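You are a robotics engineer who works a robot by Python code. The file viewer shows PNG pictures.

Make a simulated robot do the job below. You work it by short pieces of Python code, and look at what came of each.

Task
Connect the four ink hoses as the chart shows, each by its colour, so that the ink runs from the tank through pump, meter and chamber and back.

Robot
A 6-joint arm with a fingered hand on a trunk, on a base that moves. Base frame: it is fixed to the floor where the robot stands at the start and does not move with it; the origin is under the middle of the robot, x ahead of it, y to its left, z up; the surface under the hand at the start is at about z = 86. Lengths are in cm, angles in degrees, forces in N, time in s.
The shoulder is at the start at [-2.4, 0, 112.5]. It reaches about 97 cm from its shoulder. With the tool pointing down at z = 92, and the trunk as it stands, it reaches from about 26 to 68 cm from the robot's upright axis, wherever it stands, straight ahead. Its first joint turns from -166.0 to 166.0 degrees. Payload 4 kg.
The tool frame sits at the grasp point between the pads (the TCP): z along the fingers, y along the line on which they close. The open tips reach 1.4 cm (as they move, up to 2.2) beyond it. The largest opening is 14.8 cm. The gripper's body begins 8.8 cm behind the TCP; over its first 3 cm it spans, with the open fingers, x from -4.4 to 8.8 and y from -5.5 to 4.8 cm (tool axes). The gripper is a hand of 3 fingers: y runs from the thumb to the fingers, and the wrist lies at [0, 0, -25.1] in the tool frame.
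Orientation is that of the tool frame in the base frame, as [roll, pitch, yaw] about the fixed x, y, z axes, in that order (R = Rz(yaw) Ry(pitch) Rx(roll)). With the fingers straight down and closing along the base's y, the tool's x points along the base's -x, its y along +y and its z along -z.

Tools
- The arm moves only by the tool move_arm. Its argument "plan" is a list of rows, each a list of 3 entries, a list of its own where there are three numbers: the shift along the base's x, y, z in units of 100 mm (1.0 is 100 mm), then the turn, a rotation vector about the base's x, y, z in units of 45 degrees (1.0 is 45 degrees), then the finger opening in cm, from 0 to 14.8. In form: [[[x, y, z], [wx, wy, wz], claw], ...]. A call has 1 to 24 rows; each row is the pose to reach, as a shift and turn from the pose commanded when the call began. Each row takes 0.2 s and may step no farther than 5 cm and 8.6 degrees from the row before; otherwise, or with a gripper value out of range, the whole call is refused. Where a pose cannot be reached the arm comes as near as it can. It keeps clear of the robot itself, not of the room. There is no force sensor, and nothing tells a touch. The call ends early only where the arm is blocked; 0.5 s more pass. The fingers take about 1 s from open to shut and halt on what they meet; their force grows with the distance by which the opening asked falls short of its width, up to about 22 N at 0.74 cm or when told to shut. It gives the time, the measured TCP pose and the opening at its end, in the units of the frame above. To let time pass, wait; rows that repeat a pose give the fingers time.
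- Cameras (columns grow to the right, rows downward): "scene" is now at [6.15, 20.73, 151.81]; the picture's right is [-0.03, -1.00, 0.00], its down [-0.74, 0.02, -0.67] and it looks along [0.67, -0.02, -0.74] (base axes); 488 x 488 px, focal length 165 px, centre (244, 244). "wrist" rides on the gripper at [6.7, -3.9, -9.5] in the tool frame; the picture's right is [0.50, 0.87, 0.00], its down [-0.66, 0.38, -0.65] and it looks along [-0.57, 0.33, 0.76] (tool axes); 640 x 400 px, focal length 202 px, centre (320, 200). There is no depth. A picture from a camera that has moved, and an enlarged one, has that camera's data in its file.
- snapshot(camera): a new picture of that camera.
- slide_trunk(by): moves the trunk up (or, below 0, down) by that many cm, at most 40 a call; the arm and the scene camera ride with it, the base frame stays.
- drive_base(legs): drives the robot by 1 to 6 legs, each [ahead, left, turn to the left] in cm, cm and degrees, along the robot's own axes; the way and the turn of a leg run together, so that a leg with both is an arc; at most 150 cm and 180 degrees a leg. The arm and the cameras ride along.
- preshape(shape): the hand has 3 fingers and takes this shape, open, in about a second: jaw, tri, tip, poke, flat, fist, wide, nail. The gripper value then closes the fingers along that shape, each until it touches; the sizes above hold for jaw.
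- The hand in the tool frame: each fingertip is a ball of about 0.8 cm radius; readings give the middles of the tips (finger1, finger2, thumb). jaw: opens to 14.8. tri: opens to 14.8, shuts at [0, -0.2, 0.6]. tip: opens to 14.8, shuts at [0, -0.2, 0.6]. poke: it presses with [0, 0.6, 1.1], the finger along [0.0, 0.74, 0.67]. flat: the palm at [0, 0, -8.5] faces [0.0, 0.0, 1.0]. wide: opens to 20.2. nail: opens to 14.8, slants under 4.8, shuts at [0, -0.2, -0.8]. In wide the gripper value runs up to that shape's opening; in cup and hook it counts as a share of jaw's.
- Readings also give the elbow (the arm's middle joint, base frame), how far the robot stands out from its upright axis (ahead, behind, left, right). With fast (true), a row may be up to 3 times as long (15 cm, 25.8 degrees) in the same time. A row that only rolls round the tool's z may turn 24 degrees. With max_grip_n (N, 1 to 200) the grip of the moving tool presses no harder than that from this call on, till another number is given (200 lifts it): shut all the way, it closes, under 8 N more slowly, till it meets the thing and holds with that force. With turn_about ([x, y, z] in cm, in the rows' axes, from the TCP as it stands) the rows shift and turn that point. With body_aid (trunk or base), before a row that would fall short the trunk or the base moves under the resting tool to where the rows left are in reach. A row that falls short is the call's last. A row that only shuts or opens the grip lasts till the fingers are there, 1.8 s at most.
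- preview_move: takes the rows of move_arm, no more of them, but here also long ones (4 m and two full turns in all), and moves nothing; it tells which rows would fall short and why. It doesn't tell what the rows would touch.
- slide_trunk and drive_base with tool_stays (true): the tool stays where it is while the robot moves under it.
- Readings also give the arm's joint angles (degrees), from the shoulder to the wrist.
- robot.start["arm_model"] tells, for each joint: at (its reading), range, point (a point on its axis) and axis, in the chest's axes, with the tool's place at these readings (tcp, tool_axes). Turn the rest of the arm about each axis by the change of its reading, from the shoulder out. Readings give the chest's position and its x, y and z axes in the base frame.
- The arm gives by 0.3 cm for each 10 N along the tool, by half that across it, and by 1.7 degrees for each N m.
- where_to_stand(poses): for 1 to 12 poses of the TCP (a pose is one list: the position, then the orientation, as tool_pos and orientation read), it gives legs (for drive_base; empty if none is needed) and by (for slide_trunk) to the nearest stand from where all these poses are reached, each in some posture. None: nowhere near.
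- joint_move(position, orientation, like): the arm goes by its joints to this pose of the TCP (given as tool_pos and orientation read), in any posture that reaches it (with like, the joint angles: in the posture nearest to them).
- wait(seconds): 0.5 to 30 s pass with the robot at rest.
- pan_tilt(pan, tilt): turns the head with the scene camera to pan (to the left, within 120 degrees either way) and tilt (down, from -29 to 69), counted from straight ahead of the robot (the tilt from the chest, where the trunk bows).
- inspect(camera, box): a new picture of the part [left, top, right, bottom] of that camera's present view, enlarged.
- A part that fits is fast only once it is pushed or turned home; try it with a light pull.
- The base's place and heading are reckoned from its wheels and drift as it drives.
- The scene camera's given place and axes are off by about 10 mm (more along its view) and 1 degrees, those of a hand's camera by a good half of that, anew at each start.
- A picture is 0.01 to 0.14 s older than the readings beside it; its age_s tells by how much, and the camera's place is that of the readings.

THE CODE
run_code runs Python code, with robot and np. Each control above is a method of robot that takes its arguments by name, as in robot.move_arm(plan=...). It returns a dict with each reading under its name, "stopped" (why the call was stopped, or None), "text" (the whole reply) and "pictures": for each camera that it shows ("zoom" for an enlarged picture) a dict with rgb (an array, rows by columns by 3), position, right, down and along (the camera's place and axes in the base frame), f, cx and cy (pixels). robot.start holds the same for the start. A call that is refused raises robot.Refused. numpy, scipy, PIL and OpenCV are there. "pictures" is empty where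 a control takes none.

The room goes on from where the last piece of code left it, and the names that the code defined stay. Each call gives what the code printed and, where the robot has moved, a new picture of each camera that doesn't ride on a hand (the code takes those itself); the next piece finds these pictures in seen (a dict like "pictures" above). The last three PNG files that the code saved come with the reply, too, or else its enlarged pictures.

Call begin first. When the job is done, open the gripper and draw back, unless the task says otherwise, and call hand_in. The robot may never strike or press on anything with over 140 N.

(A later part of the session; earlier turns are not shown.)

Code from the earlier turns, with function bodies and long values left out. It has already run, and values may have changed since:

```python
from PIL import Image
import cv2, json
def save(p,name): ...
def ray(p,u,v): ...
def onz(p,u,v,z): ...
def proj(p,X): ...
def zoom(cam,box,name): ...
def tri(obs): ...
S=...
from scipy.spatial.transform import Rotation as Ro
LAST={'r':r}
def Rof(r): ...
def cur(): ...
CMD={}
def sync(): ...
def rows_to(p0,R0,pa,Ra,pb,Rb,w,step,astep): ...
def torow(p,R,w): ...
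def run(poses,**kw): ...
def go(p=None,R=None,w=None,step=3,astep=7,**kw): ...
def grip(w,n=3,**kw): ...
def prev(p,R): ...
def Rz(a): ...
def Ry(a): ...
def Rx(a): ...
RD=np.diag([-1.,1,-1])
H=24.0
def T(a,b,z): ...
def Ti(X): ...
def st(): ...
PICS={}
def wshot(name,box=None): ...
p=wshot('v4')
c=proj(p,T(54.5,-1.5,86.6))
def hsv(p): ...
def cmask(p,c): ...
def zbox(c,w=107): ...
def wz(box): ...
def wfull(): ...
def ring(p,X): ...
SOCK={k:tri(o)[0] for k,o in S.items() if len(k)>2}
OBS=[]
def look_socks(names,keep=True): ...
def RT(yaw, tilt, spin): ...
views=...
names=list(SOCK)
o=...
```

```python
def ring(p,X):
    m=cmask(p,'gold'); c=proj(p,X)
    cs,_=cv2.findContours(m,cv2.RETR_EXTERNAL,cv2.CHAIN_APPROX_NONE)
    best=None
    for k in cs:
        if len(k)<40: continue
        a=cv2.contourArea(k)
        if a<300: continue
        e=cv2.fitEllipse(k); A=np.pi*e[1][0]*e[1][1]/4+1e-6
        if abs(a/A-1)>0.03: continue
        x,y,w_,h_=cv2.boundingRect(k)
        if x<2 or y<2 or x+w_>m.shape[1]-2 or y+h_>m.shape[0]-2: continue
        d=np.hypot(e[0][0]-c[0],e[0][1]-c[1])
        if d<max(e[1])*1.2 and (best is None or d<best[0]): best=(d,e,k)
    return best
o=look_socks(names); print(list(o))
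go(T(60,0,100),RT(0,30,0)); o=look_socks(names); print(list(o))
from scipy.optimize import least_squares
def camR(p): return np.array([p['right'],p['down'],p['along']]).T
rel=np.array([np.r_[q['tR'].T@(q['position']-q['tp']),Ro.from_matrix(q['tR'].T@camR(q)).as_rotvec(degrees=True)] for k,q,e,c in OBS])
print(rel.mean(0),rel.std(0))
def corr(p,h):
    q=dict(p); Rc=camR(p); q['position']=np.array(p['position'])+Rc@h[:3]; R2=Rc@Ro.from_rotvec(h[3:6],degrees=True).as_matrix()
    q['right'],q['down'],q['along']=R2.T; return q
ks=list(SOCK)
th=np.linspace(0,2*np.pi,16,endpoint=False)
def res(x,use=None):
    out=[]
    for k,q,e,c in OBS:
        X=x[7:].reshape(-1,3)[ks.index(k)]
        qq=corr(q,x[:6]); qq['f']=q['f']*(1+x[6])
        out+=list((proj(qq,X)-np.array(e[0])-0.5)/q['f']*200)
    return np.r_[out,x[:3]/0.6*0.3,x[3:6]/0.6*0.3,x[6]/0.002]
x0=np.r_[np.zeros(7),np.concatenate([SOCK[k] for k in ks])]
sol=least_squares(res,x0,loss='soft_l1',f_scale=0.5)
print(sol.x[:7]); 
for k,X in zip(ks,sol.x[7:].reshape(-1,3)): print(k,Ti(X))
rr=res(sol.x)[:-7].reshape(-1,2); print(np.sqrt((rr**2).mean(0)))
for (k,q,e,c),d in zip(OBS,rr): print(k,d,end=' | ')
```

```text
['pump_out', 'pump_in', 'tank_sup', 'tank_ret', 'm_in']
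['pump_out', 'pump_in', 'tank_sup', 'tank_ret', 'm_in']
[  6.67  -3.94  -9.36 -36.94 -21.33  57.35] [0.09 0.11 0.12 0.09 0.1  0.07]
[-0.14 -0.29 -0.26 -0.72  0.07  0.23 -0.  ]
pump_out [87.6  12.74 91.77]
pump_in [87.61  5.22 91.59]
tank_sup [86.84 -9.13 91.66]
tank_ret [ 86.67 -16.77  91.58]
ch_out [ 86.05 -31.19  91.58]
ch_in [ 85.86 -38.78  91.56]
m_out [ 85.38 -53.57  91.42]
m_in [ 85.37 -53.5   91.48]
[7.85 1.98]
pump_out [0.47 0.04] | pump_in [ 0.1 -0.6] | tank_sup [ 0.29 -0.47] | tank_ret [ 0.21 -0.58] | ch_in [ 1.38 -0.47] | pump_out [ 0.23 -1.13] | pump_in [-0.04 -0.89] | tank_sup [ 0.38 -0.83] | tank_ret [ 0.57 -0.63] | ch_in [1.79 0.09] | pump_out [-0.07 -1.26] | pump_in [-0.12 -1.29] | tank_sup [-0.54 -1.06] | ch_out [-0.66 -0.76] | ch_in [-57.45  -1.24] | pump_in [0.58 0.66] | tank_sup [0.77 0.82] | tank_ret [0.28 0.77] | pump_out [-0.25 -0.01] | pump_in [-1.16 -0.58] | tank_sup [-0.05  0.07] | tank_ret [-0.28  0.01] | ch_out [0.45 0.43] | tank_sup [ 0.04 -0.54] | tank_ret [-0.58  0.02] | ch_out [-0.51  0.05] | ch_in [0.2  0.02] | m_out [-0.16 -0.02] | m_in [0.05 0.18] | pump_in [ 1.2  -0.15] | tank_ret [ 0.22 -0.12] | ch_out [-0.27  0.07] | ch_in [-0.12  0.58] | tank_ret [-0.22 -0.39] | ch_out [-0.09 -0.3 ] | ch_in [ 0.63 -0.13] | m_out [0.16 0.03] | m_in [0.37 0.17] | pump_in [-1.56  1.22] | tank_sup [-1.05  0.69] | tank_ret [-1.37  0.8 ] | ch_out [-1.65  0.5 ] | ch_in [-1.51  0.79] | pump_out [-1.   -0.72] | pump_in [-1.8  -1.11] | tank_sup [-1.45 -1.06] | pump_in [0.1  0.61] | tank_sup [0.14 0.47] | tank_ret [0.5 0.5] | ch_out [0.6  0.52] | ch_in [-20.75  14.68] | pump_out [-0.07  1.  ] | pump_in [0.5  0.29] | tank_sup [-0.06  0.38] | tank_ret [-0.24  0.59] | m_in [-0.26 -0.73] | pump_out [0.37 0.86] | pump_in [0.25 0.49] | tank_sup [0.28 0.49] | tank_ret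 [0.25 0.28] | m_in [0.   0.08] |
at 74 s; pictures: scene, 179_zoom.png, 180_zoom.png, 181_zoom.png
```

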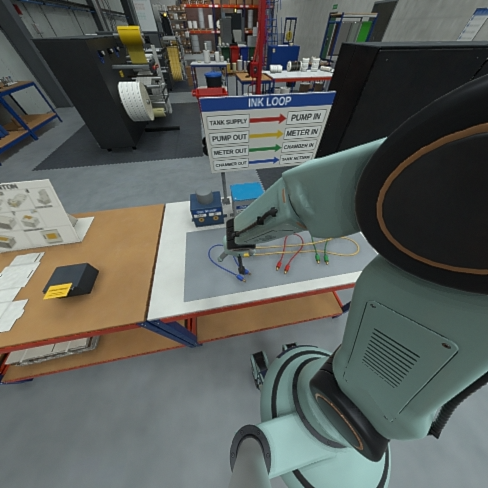

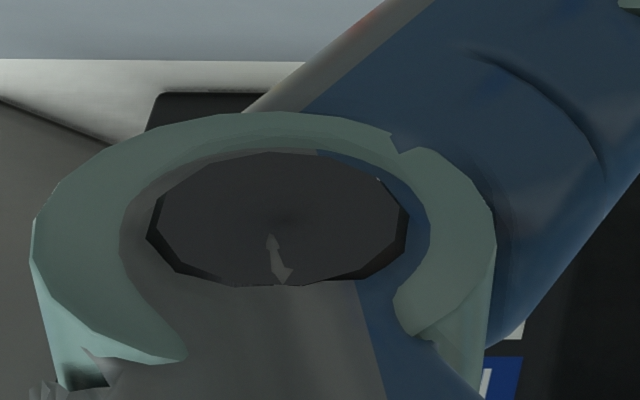

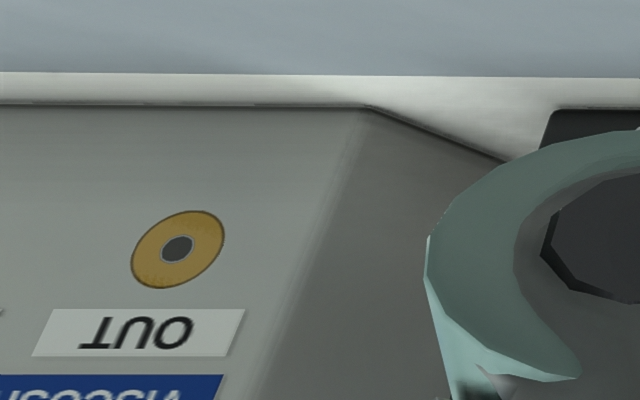

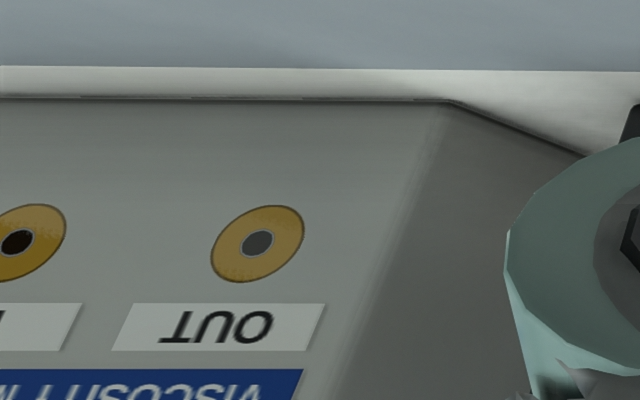

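```python
OBS=[(('m_out' if k=='m_in' else k),q,e,c) for (k,q,e,c),d in zip(OBS,rr) if np.abs(d).max()<5]
sol=least_squares(res,sol.x,loss='soft_l1',f_scale=0.7); HE=sol.x[:6].copy(); print(sol.x[:7])
for k,X in zip(ks,sol.x[7:].reshape(-1,3)): SOCK[k]=X.copy()
H=22.1
SOCK['m_in']=SOCK['m_out']+T(0,-7.6,0)
for k in ks: print(k,Ti(SOCK[k]))
r=robot.inspect(camera='wrist',box=[0,0,320,200]); print(r.keys()); print(r['text'])
print(LAST['r']['tool_pos'],LAST['r']['orientation'])
r=robot.wait(seconds=1); print(r['tool_pos'],r['orientation'],CMD['p']); LAST['r']=r
p=wfull(); print(p['tR'].T@(p['position']-p['tp']))
C=lambda n: corr(PICS[n],HE)
for nm,ob in {'y2c':[('v1',291,150),('v2',338,205),('v3',234,205),('v4y',290,218)],'y1c':[('v1',290,181),('v2',332,227),('v3',238,227),('v4y',291,320)],
 'b1c':[('v1',312,50),('v2',368,136),('v4z',218,268)],'b2c':[('v2',411,104),('v3',263,104),('v4',328,82)]}.items():
    X,e=tri([(C(n),u,v) for n,u,v in ob]); print(nm,Ti(X),e)
    if nm=='y2c': zc_=X[2]
q=C('v4y')
pts={'hose_end':(197,206),'bodyback':(232,212),'bodyfront':(347,224),'tip':(408,229),'sideA':(290,182),'sideB':(287,253),'pinA':(380,211),'pinB':(378,242)}
W={k:onz(q,*v,zc_) for k,v in pts.items()}
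for k in W: print(k,Ti(W[k]))
d=(W['bodyfront']-q['position'])@q['along']; print('diam',71*d/q['f'],'pin',31*d/q['f'])
for k,q,e,c in OBS[:14]:
    q2=corr(q,HE); n=T(1,0,0); P=[]
    for u,v in c[::5]:
        o_,d_=ray(q2,u,v); P.append(o_+d_*((SOCK[k]-o_)@n)/(d_@n))
    P=np.array(P); print(k,np.linalg.norm(P-P.mean(0),axis=1).mean().round(3),end='; ')
```

```text
[-0.14 -0.38 -0.19 -0.76  0.06  0.24 -0.  ]
pump_out [87.18 15.64 91.67]
pump_in [87.42  8.12 91.5 ]
tank_sup [87.12 -6.25 91.57]
tank_ret [ 87.19 -13.89  91.49]
ch_out [ 87.05 -28.32  91.48]
ch_in [ 86.79 -35.79  91.61]
m_out [ 87.1  -50.64  91.38]
m_in [ 87.1  -58.24  91.38]
dict_keys(['stopped', 'text', '2.00 times; it has an f, cx and cy of its own', 'pictures'])
2.00 times; it has an f, cx and cy of its own
[54.48, 24.48, 100.11] [163.7, 25.6, 170.3]
[54.64, 24.37, 100.08] [164.0, 25.6, 170.4] [ 54.81  24.4  100.  ]
[ 6.79 -4.07 -9.31]
y2c [63.85 -3.93 87.02] [0.1, 0.03, 0.07, 0.09]
y1c [67.76 -4.34 87.05] [0.07, 0.03, 0.12, 0.08]
b1c [55.54 -1.85 86.63] [0.09, 0.05, 0.11]
b2c [52.71  1.09 86.75] [0.04, 0.07, 0.11]
hose_end [63.54 -6.12 87.02]
bodyback [63.72 -5.28 87.02]
bodyfront [64.05 -2.41 87.02]
tip [64.18 -0.85 87.02]
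sideA [62.68 -3.7  87.02]
sideB [65.15 -4.07 87.02]
pinA [63.58 -1.54 87.02]
pinB [64.67 -1.65 87.02]
diam 1.8212494139412665 pin 0.7951934060870318
pump_out 1.333; pump_in 1.354; tank_sup 1.358; tank_ret 1.347; ch_in 1.382; pump_out 1.331; pump_in 1.355; tank_sup 1.347; tank_ret 1.359; ch_in 1.368; pump_out 1.331; pump_in 1.346; tank_sup 1.342; ch_out 1.362;
at 75 s; pictures: scene, 183_zoom.png
```

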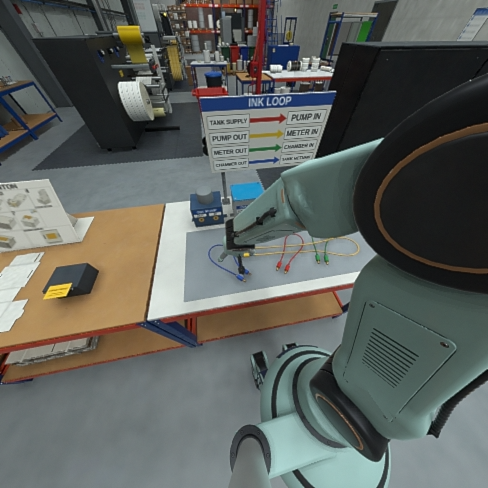

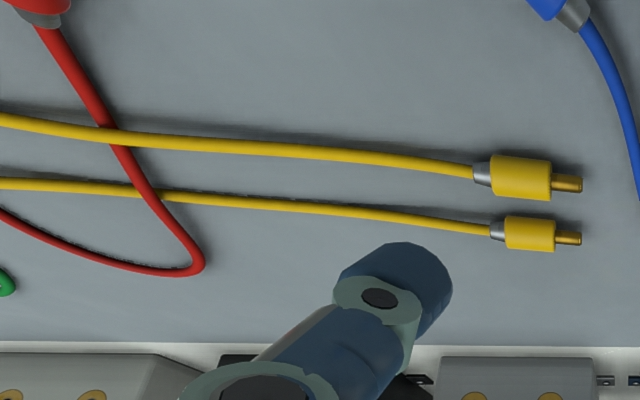

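```python
go(T(66,-20,99),RT(0,0,0),14.8); p=wshot('w1'); st()
wshot('w1z',[200,100,440,250])
go(T(66,-40,99)); p=wshot('w2'); st()
wshot('w2z',[200,100,440,250])
```

```text
T [ 65.97 -19.91  99.06] ori [179.8, 0.0, 172.0] w 14.79 j [8.8, 23.9, 0.0, 96.9, 1.5, 51.7, -68.0] t 77.0 [[7.12, 4.1, 0.54], [-7.06, 4.1, 0.62], [-0.02, -8.18, 0.59]]
T [ 66.25 -40.22  99.12] ori [179.9, -0.1, 172.3] w 14.79 j [29.8, 33.0, 0.0, 81.7, 4.7, 59.0, -90.3] t 78.8 [[7.12, 4.1, 0.54], [-7.06, 4.1, 0.62], [-0.02, -8.18, 0.59]]
at 79 s; pictures: scene, w1z.png, w2.png, w2z.png
```

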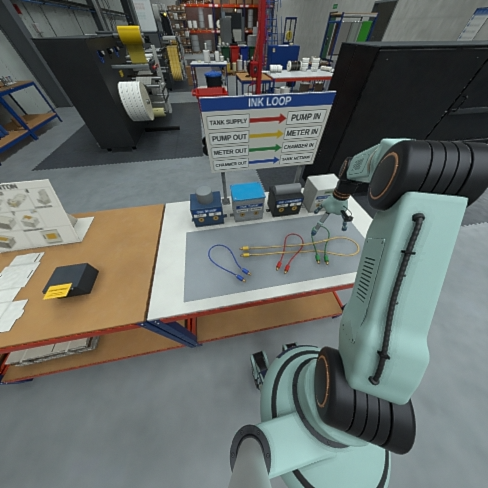

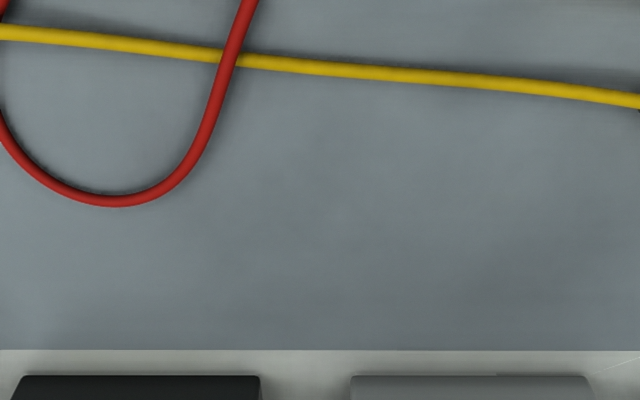

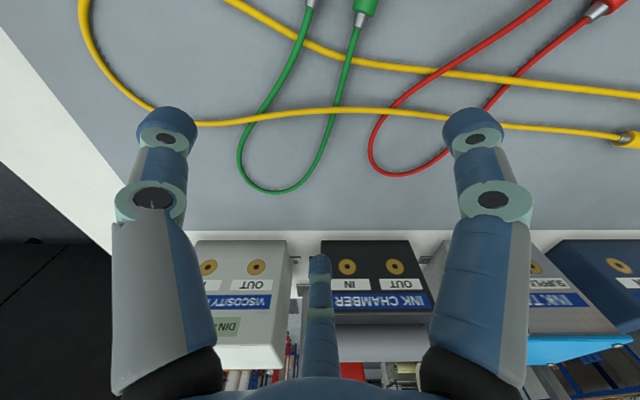

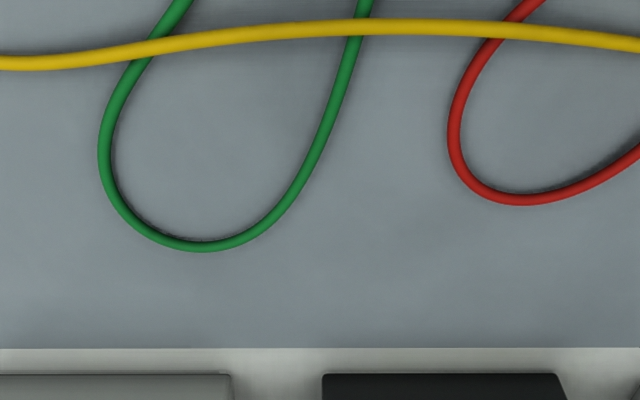

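```python
go(T(58,-38,97)); p=wshot('w3'); st()
go(T(58,-20,97)); p=wshot('w4'); st()
wshot('w4z',[220,110,420,235])
```

```text
T [ 57.9  -38.1   97.04] ori [179.8, 0.1, 172.1] w 14.79 j [31.7, 23.7, 0.0, 102.9, 5.7, 47.0, -93.7] t 79.9 [[7.12, 4.1, 0.54], [-7.06, 4.1, 0.62], [-0.02, -8.18, 0.59]]
T [ 57.89 -20.16  97.07] ori [-179.9, 0.0, 172.0] w 14.79 j [10.3, 16.0, 0.0, 114.9, 2.0, 41.7, -70.0] t 81.5 [[7.12, 4.1, 0.54], [-7.06, 4.1, 0.62], [-0.02, -8.18, 0.59]]
at 81 s; pictures: scene, w3.png, w4.png, w4z.png
```

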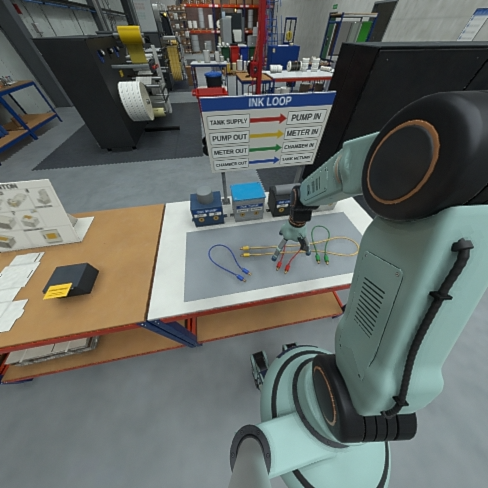

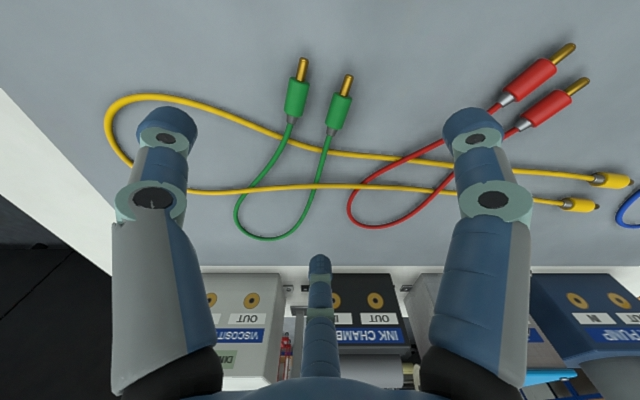

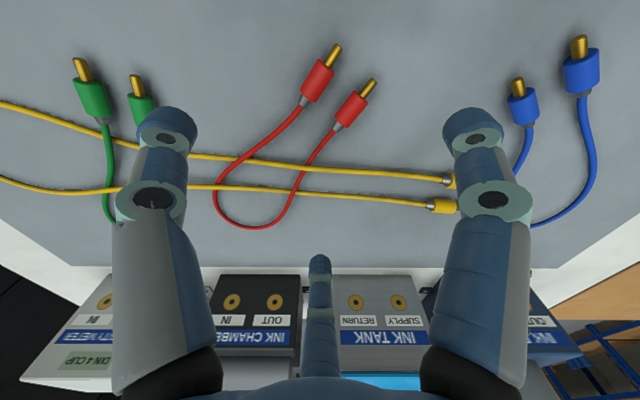

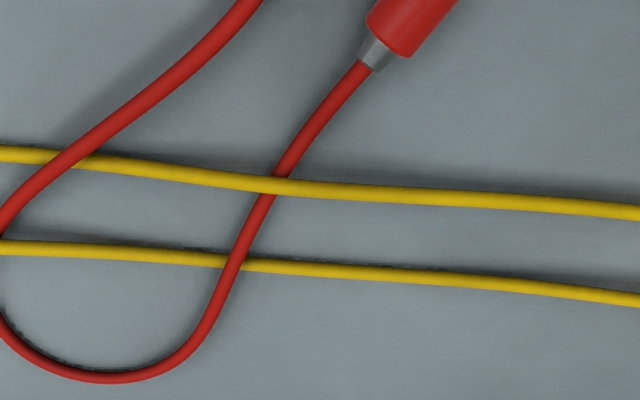

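```python
AM=robot.start['arm_model']; JA=np.array(AM['at']); JP=np.array(AM['point']); JX=np.array(AM['axis']); JR=np.array(AM['range'])
ACT=[0,1,3,4,5,6]
def chest():
    r=LAST['r']; return np.array(r['chest position']),np.array(r['chest axes']).T
def fk(q,ch=None):
    cp,cR=ch or chest()
    p=np.array(AM['tcp']);R=np.array(AM['tool_axes']).T
    for i in ACT[::-1]:
        Q=Ro.from_rotvec(JX[i]/np.linalg.norm(JX[i])*np.radians(q[i]-JA[i])).as_matrix(); p=JP[i]+Q@(p-JP[i]); R=Q@R
    return cp+cR@p,cR@R
r=LAST['r']
for tr in (False,True):
    cp,cR=chest(); p_,R_=fk(r['joint angles'],(cp,cR.T if tr else cR)); print(tr,p_-r['tool_pos'],Ro.from_matrix(R_@Rof(r).T).as_rotvec(degrees=True))
def ik(p,R,q0,ch=None):
    q=np.array(q0,float)
    def f(x):
        q[ACT]=x; p_,R_=fk(q,ch); return np.r_[p_-p,Ro.from_matrix(R_@R.T).as_rotvec()*20,(x-np.array(q0)[ACT])*1e-4]
    s=least_squares(f,np.array(q0,float)[ACT],method='lm'); q[ACT]=s.x; return q.copy(),np.linalg.norm(s.fun[:6])
# plug model: origin at the centre of the body's front face, d along the pin
DIM=dict(R=0.9,L=3.0,r=0.4,l=1.6)
def basis(d):
    a=np.cross(d,[0,0,1.]); 
    if np.linalg.norm(a)<0.2: a=np.cross(d,[1.,0,0])
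    a/=np.linalg.norm(a); return a,np.cross(d,a)
TH=np.linspace(0,2*np.pi,72,endpoint=False)
def projN(p,X):
    d=X-p['position']; z=d@p['along']; return np.c_[p['cx']+p['f']*(d@p['right'])/z-0.5,p['cy']+p['f']*(d@p['down'])/z-0.5]
def hulls(p,o,d,D=None):
    D=D or DIM; a,b=basis(d); ci=np.outer(np.cos(TH),a)+np.outer(np.sin(TH),b)
    R,L,r_,l=D['R'],D['L'],D['r'],D['l']
    out=[]
    for prof in ([(0,R-.1),(-.03,R-.03),(-.1,R),(-L+.1,R),(-L+.03,R-.03),(-L,R-.1)],[(0,r_),(l-.12,r_),(l,r_-.1)]):
        P=projN(p,np.concatenate([o+x*d+rr*ci for x,rr in prof])); idx=cv2.convexHull(P.astype(np.float32),returnPoints=False)[:,0]; out.append(P[idx])
    return out
def sdf(hull,P):
    A=hull;B=np.roll(hull,-1,0);E=B-A;n=np.c_[E[:,1],-E[:,0]];ln=np.linalg.norm(n,axis=1);ok=ln>1e-6;n=n[ok]/ln[ok,None];A=A[ok]
    if ((hull.mean(0)-A)*n).sum(1).mean()>0: n=-n
    return (P@n.T-(A*n).sum(1)).max(1)
def draw(p,o,d,name=None,img=None,D=None):
    img=np.asarray(p['rgb']).astype(np.uint8).copy() if img is None else img
    for h in hulls(p,o,d,D): cv2.polylines(img,[np.round(h*8).astype(np.int32)],True,(255,0,255),1,cv2.LINE_AA,3)
    if name: Image.fromarray(img).save(name)
    return img
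def edgepts(p,col):
    m=cmask(p,col)|cmask(p,'gold'); m=cv2.morphologyEx(m,cv2.MORPH_CLOSE,np.ones((3,3),np.uint8)); m=cv2.morphologyEx(m,cv2.MORPH_OPEN,np.ones((3,3),np.uint8))
    cs,_=cv2.findContours(m,cv2.RETR_EXTERNAL,cv2.CHAIN_APPROX_NONE); P=np.concatenate([k[:,0,:] for k in cs if len(k)>30]).astype(float)
    ok=(P[:,0]>1)&(P[:,1]>1)&(P[:,0]<m.shape[1]-2)&(P[:,1]<m.shape[0]-2); return P[ok][::2]
def usdf(p,o,d,P,D=None):
    h=hulls(p,o,d,D); return np.minimum(sdf(h[0],P),sdf(h[1],P))+0.5
def dvec(yaw,pit): return Rz(H+yaw)@Ry(-pit)@np.array([1.,0,0])
VW=[]
for pos,ang in [((64,-4,93),(0,0,0)),((69,-4,95),(0,0,0)),((66,-10,94),(40,0,0)),((66,1,94),(-40,0,0)),((60,-4,92),(0,15,0))]:
    go(T(*pos),RT(*ang),12); LAST['r']=robot.wait(seconds=0.5); f=corr(wfull(),HE); c=proj(f,T(65.9,-3.6,87))
    VW.append(corr(wz(zbox(c,150)),HE))
Image.fromarray(np.vstack([np.hstack([VW[0]['rgb'],VW[1]['rgb']]),np.hstack([VW[2]['rgb'],VW[3]['rgb']])])).save('a.png')
```

```text
False [ 0.02  0.09 -0.07] [0.06 0.05 0.13]
True [ -3.66 -38.17  11.72] [  3.22 -14.96 -47.46]
at 93 s; pictures: scene, a.png
```

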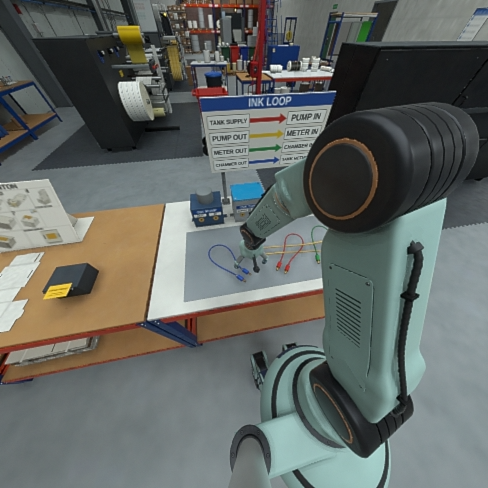

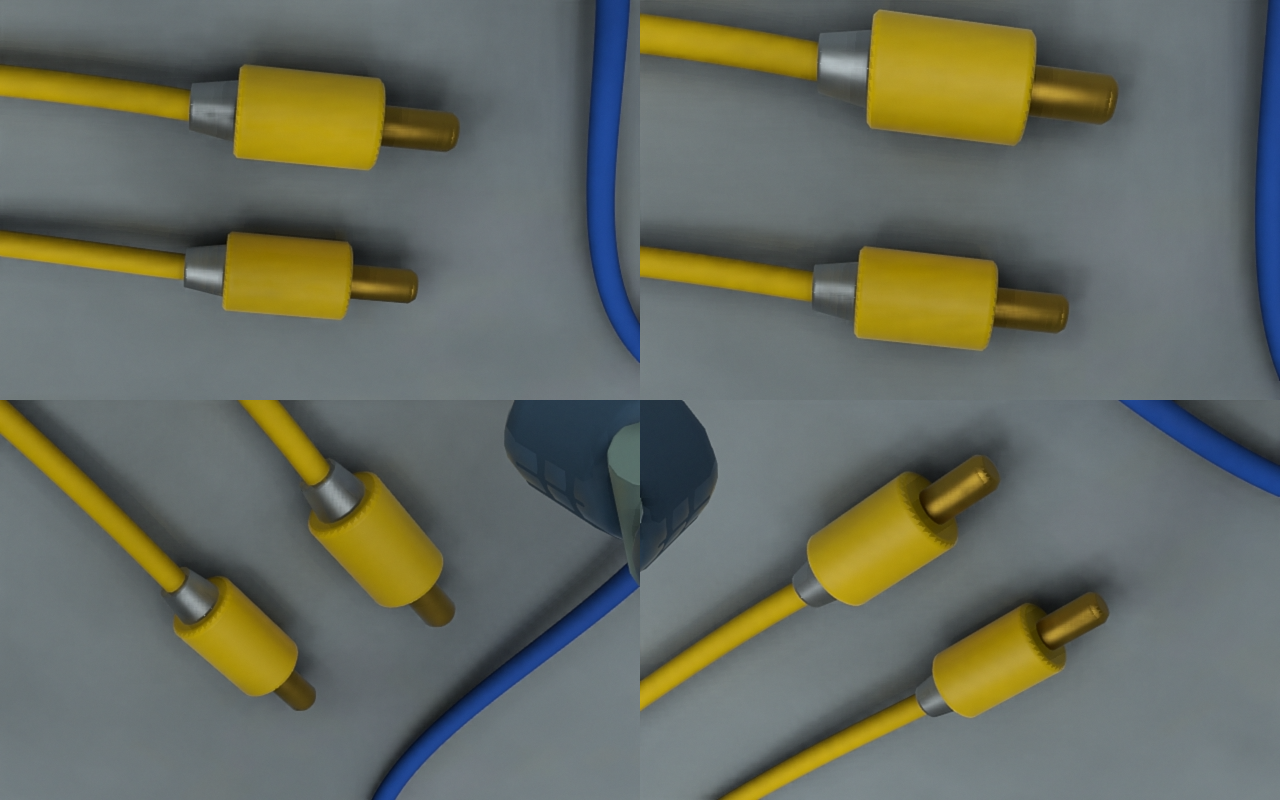

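```python
EP=[edgepts(p,'y') for p in VW]
def unpack(x):
    D=dict(R=x[0],L=x[1],r=x[2],l=x[3]); return D,[(T(*x[4+5*i:7+5*i]),dvec(*x[7+5*i:9+5*i])) for i in range(2)]
def f(x,sel):
    D,pl=unpack(x); out=[]
    for i,(p,P) in enumerate(zip(VW,sel)):
        q=dict(p); q['position']=p['position']+x[14+3*i:17+3*i]
        out.append(np.minimum(usdf(q,*pl[0],P,D),usdf(q,*pl[1],P,D)))
    return np.r_[np.concatenate(out),x[14:]/0.1*4]
x=np.r_[0.9,2.9,0.4,1.6, 64.05,-2.45,86.9,83,0, 67.9,-2.9,86.9,85,0,np.zeros(15)]
for thr,fs in ((25,5),(8,2),(4,1)):
    sel=[]
    D,pl=unpack(x)
    for i,(p,P) in enumerate(zip(VW,EP)):
        q=dict(p); q['position']=p['position']+x[14+3*i:17+3*i]
        sel.append(P[np.abs(np.minimum(usdf(q,*pl[0],P,D),usdf(q,*pl[1],P,D)))<thr])
    s=least_squares(f,x,args=(sel,),loss='soft_l1',f_scale=fs,x_scale=np.r_[[.1]*4,[.1,.1,.1,2,2]*2,[.1]*15],max_nfev=30); x=s.x
    print(x[:14],np.std(s.fun))
print(x[14:].reshape(-1,3))
D,pl=unpack(x); ims=[]
for i,p in enumerate(VW[:4]):
    q=dict(p); q['position']=p['position']+x[14+3*i:17+3*i]
    ims.append(draw(q,*pl[1],img=draw(q,*pl[0],D=D),D=D))
Image.fromarray(np.vstack([np.hstack(ims[:2]),np.hstack(ims[2:])])).save('a.png')
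print(x[:4].round(3).tolist())
```

```text
[ 0.9   2.84  0.37  1.58 64.12 -2.47 86.89 83.82  0.65 68.09 -2.92 86.92
 83.65  0.57] 3.951768575383967
[ 0.89  2.81  0.37  1.57 64.09 -2.46 86.95 83.82  0.6  68.05 -2.91 86.98
 83.71  0.55] 0.9902085819537334
[ 0.89  2.8   0.37  1.57 64.08 -2.47 86.99 83.81  0.57 68.04 -2.91 87.02
 83.73  0.56] 0.5860647539624548
[[-0.08  0.02 -0.  ]
 [-0.   -0.01  0.18]
 [-0.06  0.   -0.02]
 [ 0.14  0.01  0.01]
 [ 0.09 -0.03 -0.02]]
[0.892, 2.798, 0.37, 1.57]
at 93 s; pictures: a.png
```

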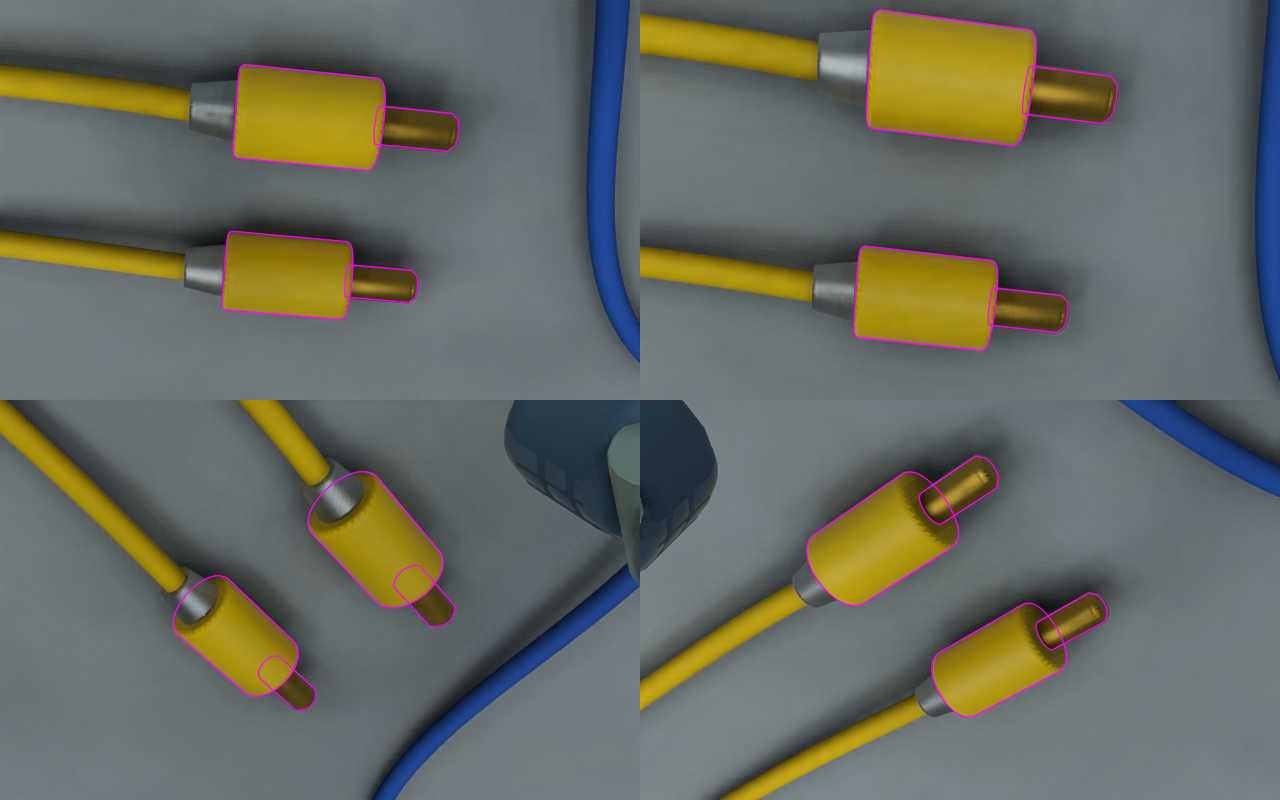

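```python
DIM.update(R=0.895,L=2.8,r=0.372,l=1.575); ZP=86.95
def fitplug(p,col,o0,yaw,pit=0,zfix=None,thrs=((40,8),(15,3),(6,1.5),(3,1)),P=None):
    P=edgepts(p,col) if P is None else P
    x=np.r_[Ti(o0),yaw,pit]
    def f(x,Q):
        out=usdf(p,T(*x[:3]),dvec(*x[3:5]),Q)
        return np.r_[out,(x[2]-zfix)*300,x[4]*5] if zfix else out
    for thr,fs in thrs:
        Q=P[np.abs(usdf(p,T(*x[:3]),dvec(*x[3:5]),P))<thr]
        s=least_squares(f,x,args=(Q,),loss='soft_l1',f_scale=fs,x_scale=[.1,.1,.1,2,2],max_nfev=30); x=s.x
    return x,len(Q),float(np.std(s.fun))
go(T(57,-1,93),RT(0,0,0),12); LAST['r']=robot.wait(seconds=0.5); f_=corr(wfull(),HE)
ims=[];PL={}
for nm,cen,yw in (('b1',T(55.54,-1.85,ZP),-140),('b2',T(52.71,1.09,ZP),-143)):
    p=corr(wz(zbox(proj(f_,cen+0.5*dvec(yw,0)),150)),HE)
    x,n,e=fitplug(p,'b',cen+1.4*dvec(yw,0),yw); print(nm,x,n,e); PL[nm]=x
    ims.append(draw(p,T(*x[:3]),dvec(*x[3:5])))
Image.fromarray(np.hstack(ims)).save('a.png')
SP={'f1':-150,'th':90}
def RG(yaw,th,top='f1'): return Rz(H+yaw)@Ry(-th)@Rz(SP[top])@RD
def gpose(o,yaw,th,top='f1',s=2.1):
    t=np.radians(th); loc=np.array([-s-0.6*np.sin(t)+0.98*np.cos(t),0,0.6*np.cos(t)+0.98*np.sin(t)])
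    return np.array(o)+Rz(H+yaw)@loc,RG(yaw,th,top)
q0=np.array(LAST['r']['joint angles'])
for top in SP:
    for nm in PL:
        q,e=ik(*gpose(T(*PL[nm][:3]),PL[nm][3],55,top),[0,30,0,80,30,80,0]); print(top,nm,q,round(e,3))
    for k in ('tank_ret','ch_out'):
        for j5,j6 in ((0,-25),(120,25),(-120,25)):
            q,e=ik(*gpose(SOCK[k],0,55,top),[0,30,0,100,j5,j6,0]); print(top,k,q,round(e,3))
```

```text
b1 [  54.72   -2.75   86.4  -134.7    -7.16] 245 1.569099324896063
b2 [  51.89    0.25   86.43 -137.25   -9.99] 273 1.6102638011295323
f1 b1 [ -23.59  114.47    0.    -45.55  -41.45  151.85 -167.23] 0.0
f1 b2 [ -26.32   58.28    0.     72.47  -14.22   96.92 -127.62] 0.0
f1 tank_ret [  1.84  39.61   0.   103.24  -0.48 -25.45  60.59] 0.0
f1 tank_ret [   1.84   39.61    0.    103.25  179.5    25.46 -119.4 ] 0.0
f1 tank_ret [   1.84   39.61    0.    103.25 -180.5    25.46 -119.4 ] 0.0
f1 ch_out [ 17.75  41.74   0.    98.93 -33.86 -26.3   83.69] 0.0
f1 ch_out [ 17.75  41.74   0.    98.93 146.13  26.3  -96.29] 0.0
f1 ch_out [  17.75   41.74    0.     98.93 -213.87   26.3   -96.29] 0.0
th b1 [-23.59  59.32   0.    69.72 -18.37  97.62 -11.85] 0.0
th b2 [-26.31  58.27   0.    72.47 -14.23  96.92  -7.62] 0.0
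th tank_ret [   1.83   39.61    0.    103.24   -0.47  -25.45 -179.43] 0.0
th tank_ret [  1.83  39.61   0.   103.24 179.52  25.45   0.59] 0.0
th tank_ret [   1.83   39.61    0.    103.24 -180.48   25.45    0.59] 0.0
th ch_out [  17.74   41.73    0.     98.93  -33.85  -26.29 -156.31] 0.0
th ch_out [ 17.75  41.73   0.    98.93 146.14  26.29  23.7 ] 0.0
th ch_out [  17.75   41.73    0.     98.93 -213.86   26.29   23.7 ] 0.0
at 94 s; pictures: scene, a.png
```

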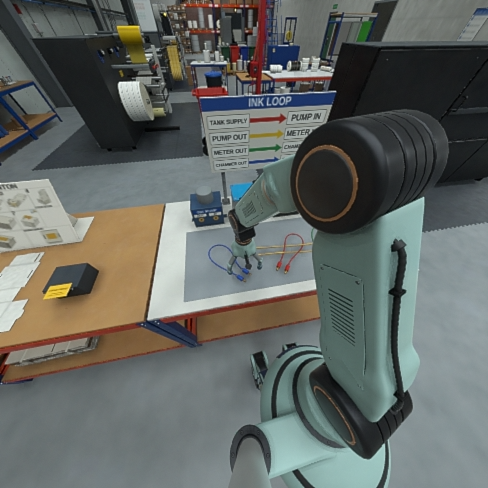

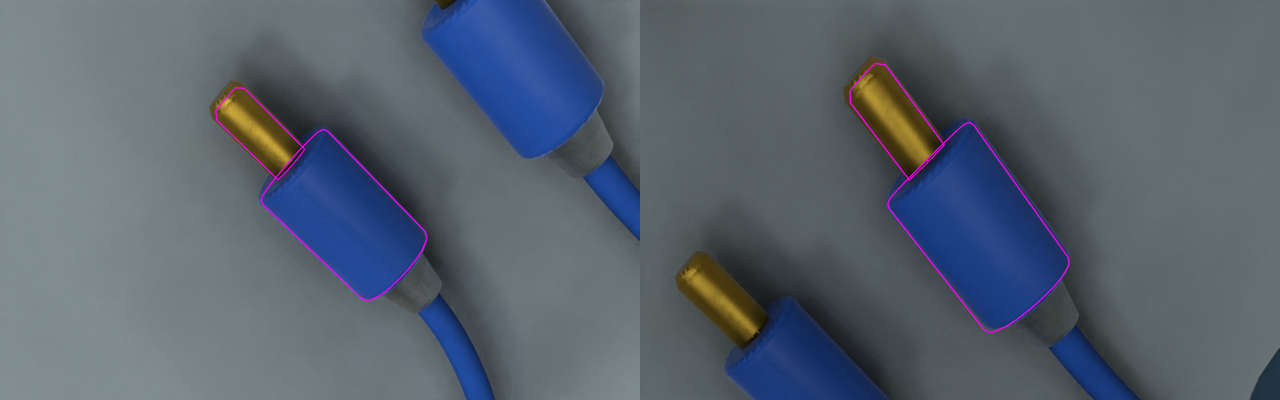

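```python
m=cmask(p,'b')*120+cmask(p,'gold')*255
Image.fromarray(np.hstack([np.asarray(p['rgb']),np.dstack([m]*3).astype(np.uint8)])).save('a.png')
h=hsv(p); print([ (tuple(h[y,x]),tuple(p['rgb'][y,x])) for x,y in [(340,220),(300,250),(370,180),(400,250),(230,80),(220,100),(260,130),(500,100),(280,100),(635,350)]])
print(p['rgb'].shape,p['f'],p['cx'],p['cy'])
```

```text
[((np.int64(111), np.int64(170), np.int64(135)), (np.uint8(45), np.uint8(72), np.uint8(135))), ((np.int64(110), np.int64(207), np.int64(128)), (np.uint8(24), np.uint8(58), np.uint8(128))), ((np.int64(110), np.int64(175), np.int64(92)), (np.uint8(29), np.uint8(49), np.uint8(92))), ((np.int64(111), np.int64(196), np.int64(112)), (np.uint8(26), np.uint8(53), np.uint8(112))), ((np.int64(23), np.int64(204), np.int64(105)), (np.uint8(105), np.uint8(84), np.uint8(21))), ((np.int64(22), np.int64(201), np.int64(80)), (np.uint8(80), np.uint8(63), np.uint8(17))), ((np.int64(23), np.int64(185), np.int64(157)), (np.uint8(157), np.uint8(129), np.uint8(43))), ((np.int64(95), np.int64(25), np.int64(112)), (np.uint8(101), np.uint8(110), np.uint8(112))), ((np.int64(100), np.int64(31), np.int64(50)), (np.uint8(44), np.uint8(48), np.uint8(50))), ((np.int64(97), np.int64(28), np.int64(120)), (np.uint8(107), np.uint8(117), np.uint8(120)))]
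(400, 640, 3) 857.8 205.1 655.3
at 94 s; pictures: a.png
```

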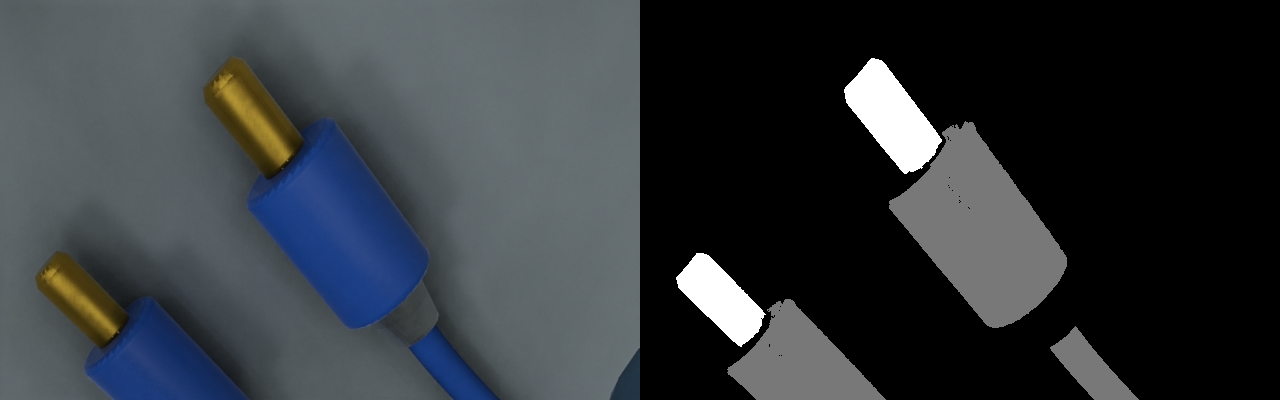

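```python
from scipy.ndimage import map_coordinates, gaussian_filter
def cmask(p,c):
    h=hsv(p);Hh,Ss,V=h[...,0],h[...,1],h[...,2]
    if c=='gold': m=(Hh>=12)&(Hh<=32)&(Ss>100)&(V>25)
    if c=='y': m=(Hh>=18)&(Hh<=32)&(Ss>110)&(V>30)
    if c=='b': m=(Hh>=108)&(Hh<=120)&(Ss>110)&(V>25)
    if c=='r': m=((Hh<=8)|(Hh>=170))&(Ss>100)&(V>20)
    if c=='g': m=(Hh>=50)&(Hh<=82)&(Ss>100)&(V>20)
    return m.astype(np.uint8)
def resamp(h,ds=3):
    hh=np.vstack([h,h[:1]]); s=np.r_[0,np.cumsum(np.linalg.norm(np.diff(hh,axis=0),axis=1))]; t=np.arange(0,s[-1],ds)
    P=np.c_[np.interp(t,s,hh[:,0]),np.interp(t,s,hh[:,1])]; E=np.roll(P,-1,0)-np.roll(P,1,0); n=np.c_[E[:,1],-E[:,0]]; n/=np.linalg.norm(n,axis=1)[:,None]
    if ((P-P.mean(0))*n).sum()<0: n=-n
    return P,n
def gedges(p,col,o,d,W=5):
    img=gaussian_filter(np.asarray(p['rgb']).astype(float),(0.7,0.7,0)); hs=hulls(p,o,d); out=[]
    ms=[cmask(p,col),cmask(p,'gold')]; t=np.arange(-W,W+.01,0.25); Hh,Ww=img.shape[:2]
    for i in (0,1):
        P,n=resamp(hs[i]); ok=(sdf(hs[1-i],P)>3)&(P[:,0]>W+5)&(P[:,1]>W+5)&(P[:,0]<Ww-W-6)&(P[:,1]<Hh-W-6); P,n=P[ok],n[ok]
        if not len(P): out.append(np.zeros((0,2))); continue
        S_=P[:,None]+n[:,None]*t[None,:,None]
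        pr=np.stack([map_coordinates(img[...,c],[S_[...,1],S_[...,0]],order=1) for c in range(3)],-1)
        g=np.gradient(pr,axis=1); gm=g.mean(-1,keepdims=True); G=np.sqrt((gm[...,0]**2)*0.7+((g-gm)**2).sum(-1))
        j=G.argmax(1); Q=[]
        for a in range(len(P)):
            if j[a]<2 or j[a]>len(t)-3 or G[a,j[a]]<0.5: continue
            lo,hi=max(0,j[a]-5),j[a]+6; w=np.maximum(G[a,lo:hi]-0.6*G[a,j[a]],0); tt=(w*t[lo:hi]).sum()/w.sum(); e=P[a]+n[a]*tt
            pi=np.round(e-3.5*n[a]).astype(int); po=np.round(e+3.5*n[a]).astype(int)
            if ms[i][pi[1],pi[0]] and (not ms[i][po[1],po[0]] or i==1): Q.append(e)
        out.append(np.array(Q).reshape(-1,2))
    return out
def refine(p,col,x,zfix=None,Ws=(10,5,3),ret=False):
    x=np.array(x,float)
    def f(x,Q):
        h=hulls(p,T(*x[:3]),dvec(*x[3:5])); out=np.r_[sdf(h[0],Q[0]),sdf(h[1],Q[1])]
        return np.r_[out,(x[2]-zfix)*100,x[4]*2] if zfix else out
    for W in Ws:
        Q=gedges(p,col,T(*x[:3]),dvec(*x[3:5]),W)
        s=least_squares(f,x,args=(Q,),loss='cauchy',f_scale=max(0.7,W/4),x_scale=[.1,.1,.1,2,2],max_nfev=40); x=s.x
    return x,Q,float(np.median(np.abs(s.fun)))
def drawQ(p,x,Q,name=None):
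    img=draw(p,T(*x[:3]),dvec(*x[3:5]))
    for q in np.vstack(Q): cv2.circle(img,(int(round(q[0])),int(round(q[1]))),1,(0,255,255),-1)
    if name: Image.fromarray(img).save(name)
    return img
ims=[]
for nm in PL:
    x=PL[nm]; p=corr(wz(zbox(proj(f_,T(*x[:3])-0.9*dvec(x[3],0)),130)),HE)
    x,n,e=fitplug(p,'b',T(*x[:3]),x[3]); print(nm,x,n,e)
    x,Q,e=refine(p,'b',x); print(nm,x,e); PL[nm]=x; ims.append(drawQ(p,x,Q))
Image.fromarray(np.hstack(ims)).save('a.png')
for p in VW:
    x,Q,e=refine(p,'y',[64.08,-2.47,86.99,83.8,0.5]); print(x,e)
```

```text
b1 [  54.47   -2.72   86.96 -136.87   -0.09] 306 0.6298664808634918
b1 [  54.47   -2.73   86.96 -136.93   -0.26] 0.22317715016382067
b2 [  51.76    0.19   86.93 -137.07    0.92] 365 0.6513319615043278
b2 [  51.74    0.18   86.96 -136.84   -0.28] 0.286612317310059
[64.18 -2.5  86.93 83.9   0.84] 0.12115936981891196
[64.09 -2.45 86.81 83.71  0.7 ] 0.17045136714913944
[64.16 -2.44 86.95 83.79  1.08] 0.1879291910496761
[63.96 -2.45 86.9  83.38 -0.68] 0.17070154399223725
[64.03 -2.4  87.   84.97  1.57] 0.21172885268029518
at 94 s; pictures: a.png
```

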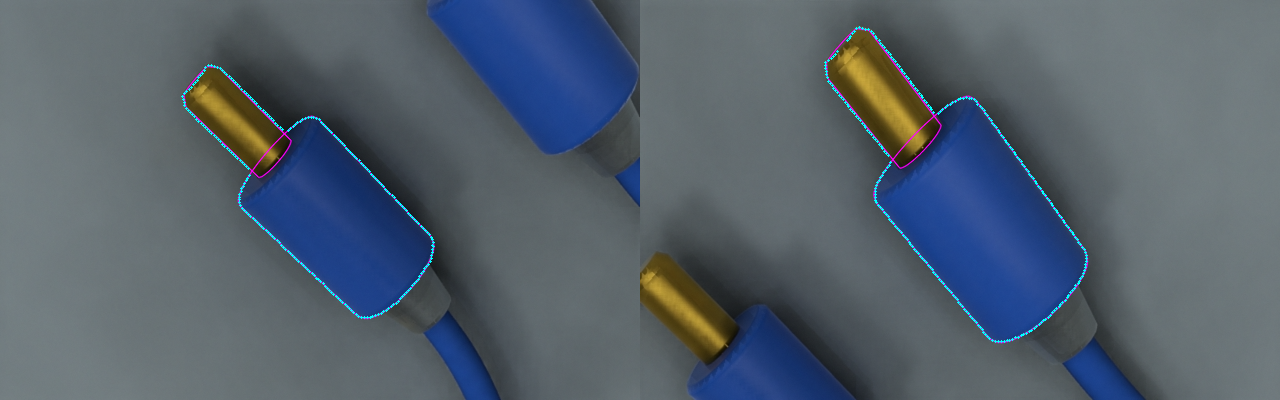

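```python
go(T(60,-8,104),RT(0,0,0),3.2)
def drive(da,db):
    hd=LAST['r']['robot x, y, heading'][2]; v=Rz(H-hd)@np.array([da,db,0.])
    r=robot.drive_base(legs=[[float(v[0]),float(v[1]),0]]); LAST['r']=r; sync(); print(r['stopped'],Ti(r['robot x, y, heading'][:2]+[0]),r['robot x, y, heading'][2])
drive(0,15)
def Q(): return np.array(LAST['r']['joint angles'],float)
def iks(p,R,q0):
    q,e=ik(p,R,q0); bad=[i for i in ACT if not JR[i,0]+2<q[i]<JR[i,1]-2]
    return q,round(float(e),3),bad
x=PL['b1']; pp,RR=gpose(T(*x[:3]),x[3],55,'th')
print(iks(pp,RR,[-10,55,0,75,-30,90,0]))
qa=[-10,55,0,75,-30,90,0]
for pos,yw,th in (((56,-3,97),-137,55),((62,-6,97),-105,55),((68,-9,97),-75,50),((72,-11,97),-50,42)):
    qa,e,b=iks(*gpose(T(*pos),yw,th,'th'),qa); print(pos,yw,qa,e,b)
for k in ('tank_ret','ch_out'):
    print(iks(*gpose(SOCK[k]+T(-8,0,3),0,55,'th'),[20,40,0,100,-35,-25,-150]),iks(*gpose(SOCK[k],0,55,'th'),[20,40,0,100,-35,-25,-150]))
```

```text
None [16.68  1.17  0.  ] 23.8
(array([ -9.41,  52.51,   0.  ,  83.77, -26.45,  87.45, -17.33]), 0.0, [])
(56, -3, 97) -137 [ -9.05  43.38   0.    82.21 -26.83  96.91 -22.33] 0.0 []
(62, -6, 97) -105 [-13.45  38.89   0.    92.05 -47.09  82.02 -34.65] 0.0 []
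(68, -9, 97) -75 [-10.17  30.26   0.   106.26 -66.81  57.99 -43.87] 0.0 []
(72, -11, 97) -50 [ -0.61  23.74   0.   113.25 -79.59  32.68 -58.33] 0.0 []
(array([  21.53,   31.83,    0.  ,  115.22,  -33.8 ,  -32.82, -159.78]), 0.0, []) (array([  18.48,   42.17,    0.  ,   98.31,  -35.26,  -26.39, -155.26]), 0.0, [])
(array([  36.86,   38.77,    0.  ,  101.23,  -63.05,  -35.02, -139.51]), 0.0, []) (array([  32.17,   48.94,    0.  ,   84.21,  -67.4 ,  -29.21, -130.36]), 0.0, [])
at 98 s; pictures: scene
```

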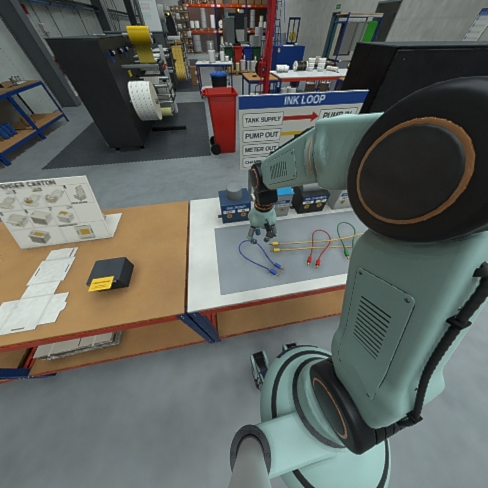

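```python
def jpath(qs,w=None,jstep=8,step=2.5):
    w=CMD['w'] if w is None else w; out=[]
    for qa,qb in zip(qs[:-1],qs[1:]):
        qa=np.array(qa,float);qb=np.array(qb,float)
        n=int(max(1,np.ceil(np.abs(qb-qa).max()/jstep)))
        while True:
            ps=[fk(qa+(qb-qa)*i/n) for i in range(n+1)]
            if all(np.linalg.norm(a[0]-b[0])<step and Ro.from_matrix(a[1]@b[1].T).magnitude()<np.radians(7.5) for a,b in zip(ps[:-1],ps[1:])): break
            n+=1
        out+=[(p,R,w) for p,R in ps[1:]]
    return out
def goq(qs,**kw):
    q0,_=ik(CMD['p'],CMD['R'],Q()); ps=jpath([q0]+list(qs),**kw); r=run(ps)
    print('joint err',Q()-qs[-1]); return r
def show(qs):
    q0,_=ik(CMD['p'],CMD['R'],Q()); ps=jpath([q0]+list(qs)); P=np.array([Ti(p) for p,_,_ in ps]); print(len(ps),'min',P.min(0),'max',P.max(0))
qB,_,_=iks(*gpose(T(70,-11,98),-50,42,'th'),[0,24,0,113,-80,33,-58])
qC,_,_=iks(*gpose(SOCK['tank_ret']+T(-9,0,4),0,55,'th'),[20,40,0,100,-35,-25,-150])
qM=(qB+qC)/2; qM[4]=-75; qM[6]=-105; qM[5]=0
show([qB,qM,qC]); print(qB,qM,qC)
goq([qB]); st()
goq([qM,qC]); st()
p=wshot('c')
```

```text
29 min [ 60.45 -13.89  92.39] max [ 76.16   4.96 103.16]
[ -0.72  20.5    0.   117.08 -80.43  32.66 -57.24] [  10.66   25.12    0.    117.14  -75.      0.   -105.  ] [  22.03   29.74    0.    117.21  -34.66  -32.89 -159.26]
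joint err [-0.08 -0.2   0.   -0.28  1.03 -0.06 -1.26]
T [68.84 -9.62 99.14] ori [-138.3, -0.1, -117.7] w 3.27 j [-0.8, 20.3, 0.0, 116.8, -79.4, 32.6, -58.5] t 101.1 [[2.02, 1.19, 0.53], [-2.04, 1.18, 0.46], [0.0, -2.4, 0.63]]
joint err [-0.03 -0.14  0.   -0.31 -0.24  0.39  0.16]
T [ 76.36 -14.02  96.78] ori [-124.9, -0.2, -67.7] w 3.27 j [22.0, 29.6, 0.0, 116.9, -34.9, -32.5, -159.1] t 104.7 [[1.98, 1.2, 0.52], [-2.07, 1.21, 0.59], [0.0, -2.4, 0.63]]
at 105 s; pictures: scene, c.png
```

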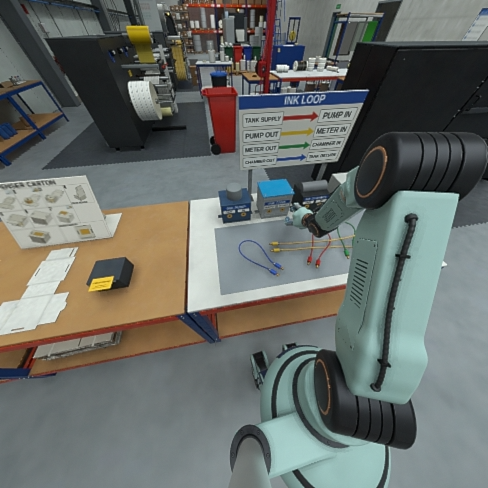

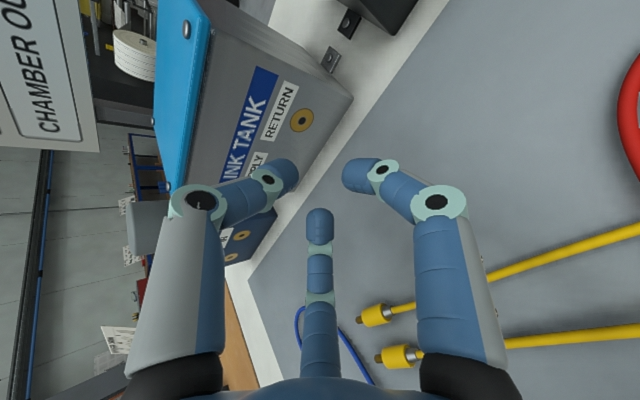

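```python
def wpath(wps,w=None,jstep=8,step=2.5):
    # wps: list of (tcp, q); tcp goes straight, wrist joints go linearly
    w=CMD['w'] if w is None else w; out=[]
    q0,_=ik(CMD['p'],CMD['R'],Q()); wps=[(CMD['p'],q0)]+list(wps)
    for (pa,qa),(pb,qb) in zip(wps[:-1],wps[1:]):
        n=int(max(1,np.ceil(np.abs(qb-qa).max()/jstep),np.ceil(np.linalg.norm(pb-pa)/step)))
        while True:
            ps=[]
            for i in range(n+1):
                q=qa+(qb-qa)*i/n; p=pa+(pb-pa)*i/n
                def f(x): q[[0,1,3]]=x; return fk(q)[0]-p
                s=least_squares(f,q[[0,1,3]].copy(),method='lm'); q[[0,1,3]]=s.x; ps.append((p,fk(q)[1]))
            if all(Ro.from_matrix(a[1]@b[1].T).magnitude()<np.radians(7.8) for a,b in zip(ps[:-1],ps[1:])): break
            n+=2
        out+=[(p,R,w) for p,R in ps[1:]]
    return out
def gow(wps,**kw):
    r=run(wpath(wps,**kw)); e=Q()-wps[-1][1]
    if np.abs(e).max()>3: print('joint err',e)
    return r
def settle(): LAST['r']=robot.wait(seconds=0.5)
RV=[]
for off in ((-9,0,4),(-5,0,1),(-5,-3,0),(-7,3,0),(-4,1,2)):
    go(*gpose(SOCK['tank_ret']+T(*off),0,55,'th')); settle(); f_=corr(wfull(),HE)
    RV.append(corr(wz(zbox(proj(f_,SOCK['tank_ret']),112)),HE))
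Image.fromarray(np.vstack([np.hstack([RV[0]['rgb'],RV[1]['rgb']]),np.hstack([RV[2]['rgb'],RV[4]['rgb']])])).save('a.png'); st()
```

```text
T [ 81.37 -12.92  94.75] ori [-124.8, -0.2, -67.9] w 3.27 j [18.8, 35.9, 0.0, 107.6, -32.4, -29.0, -158.9] t 111.1 [[1.98, 1.2, 0.52], [-2.07, 1.21, 0.59], [0.0, -2.4, 0.63]]
at 111 s; pictures: scene, a.png
```

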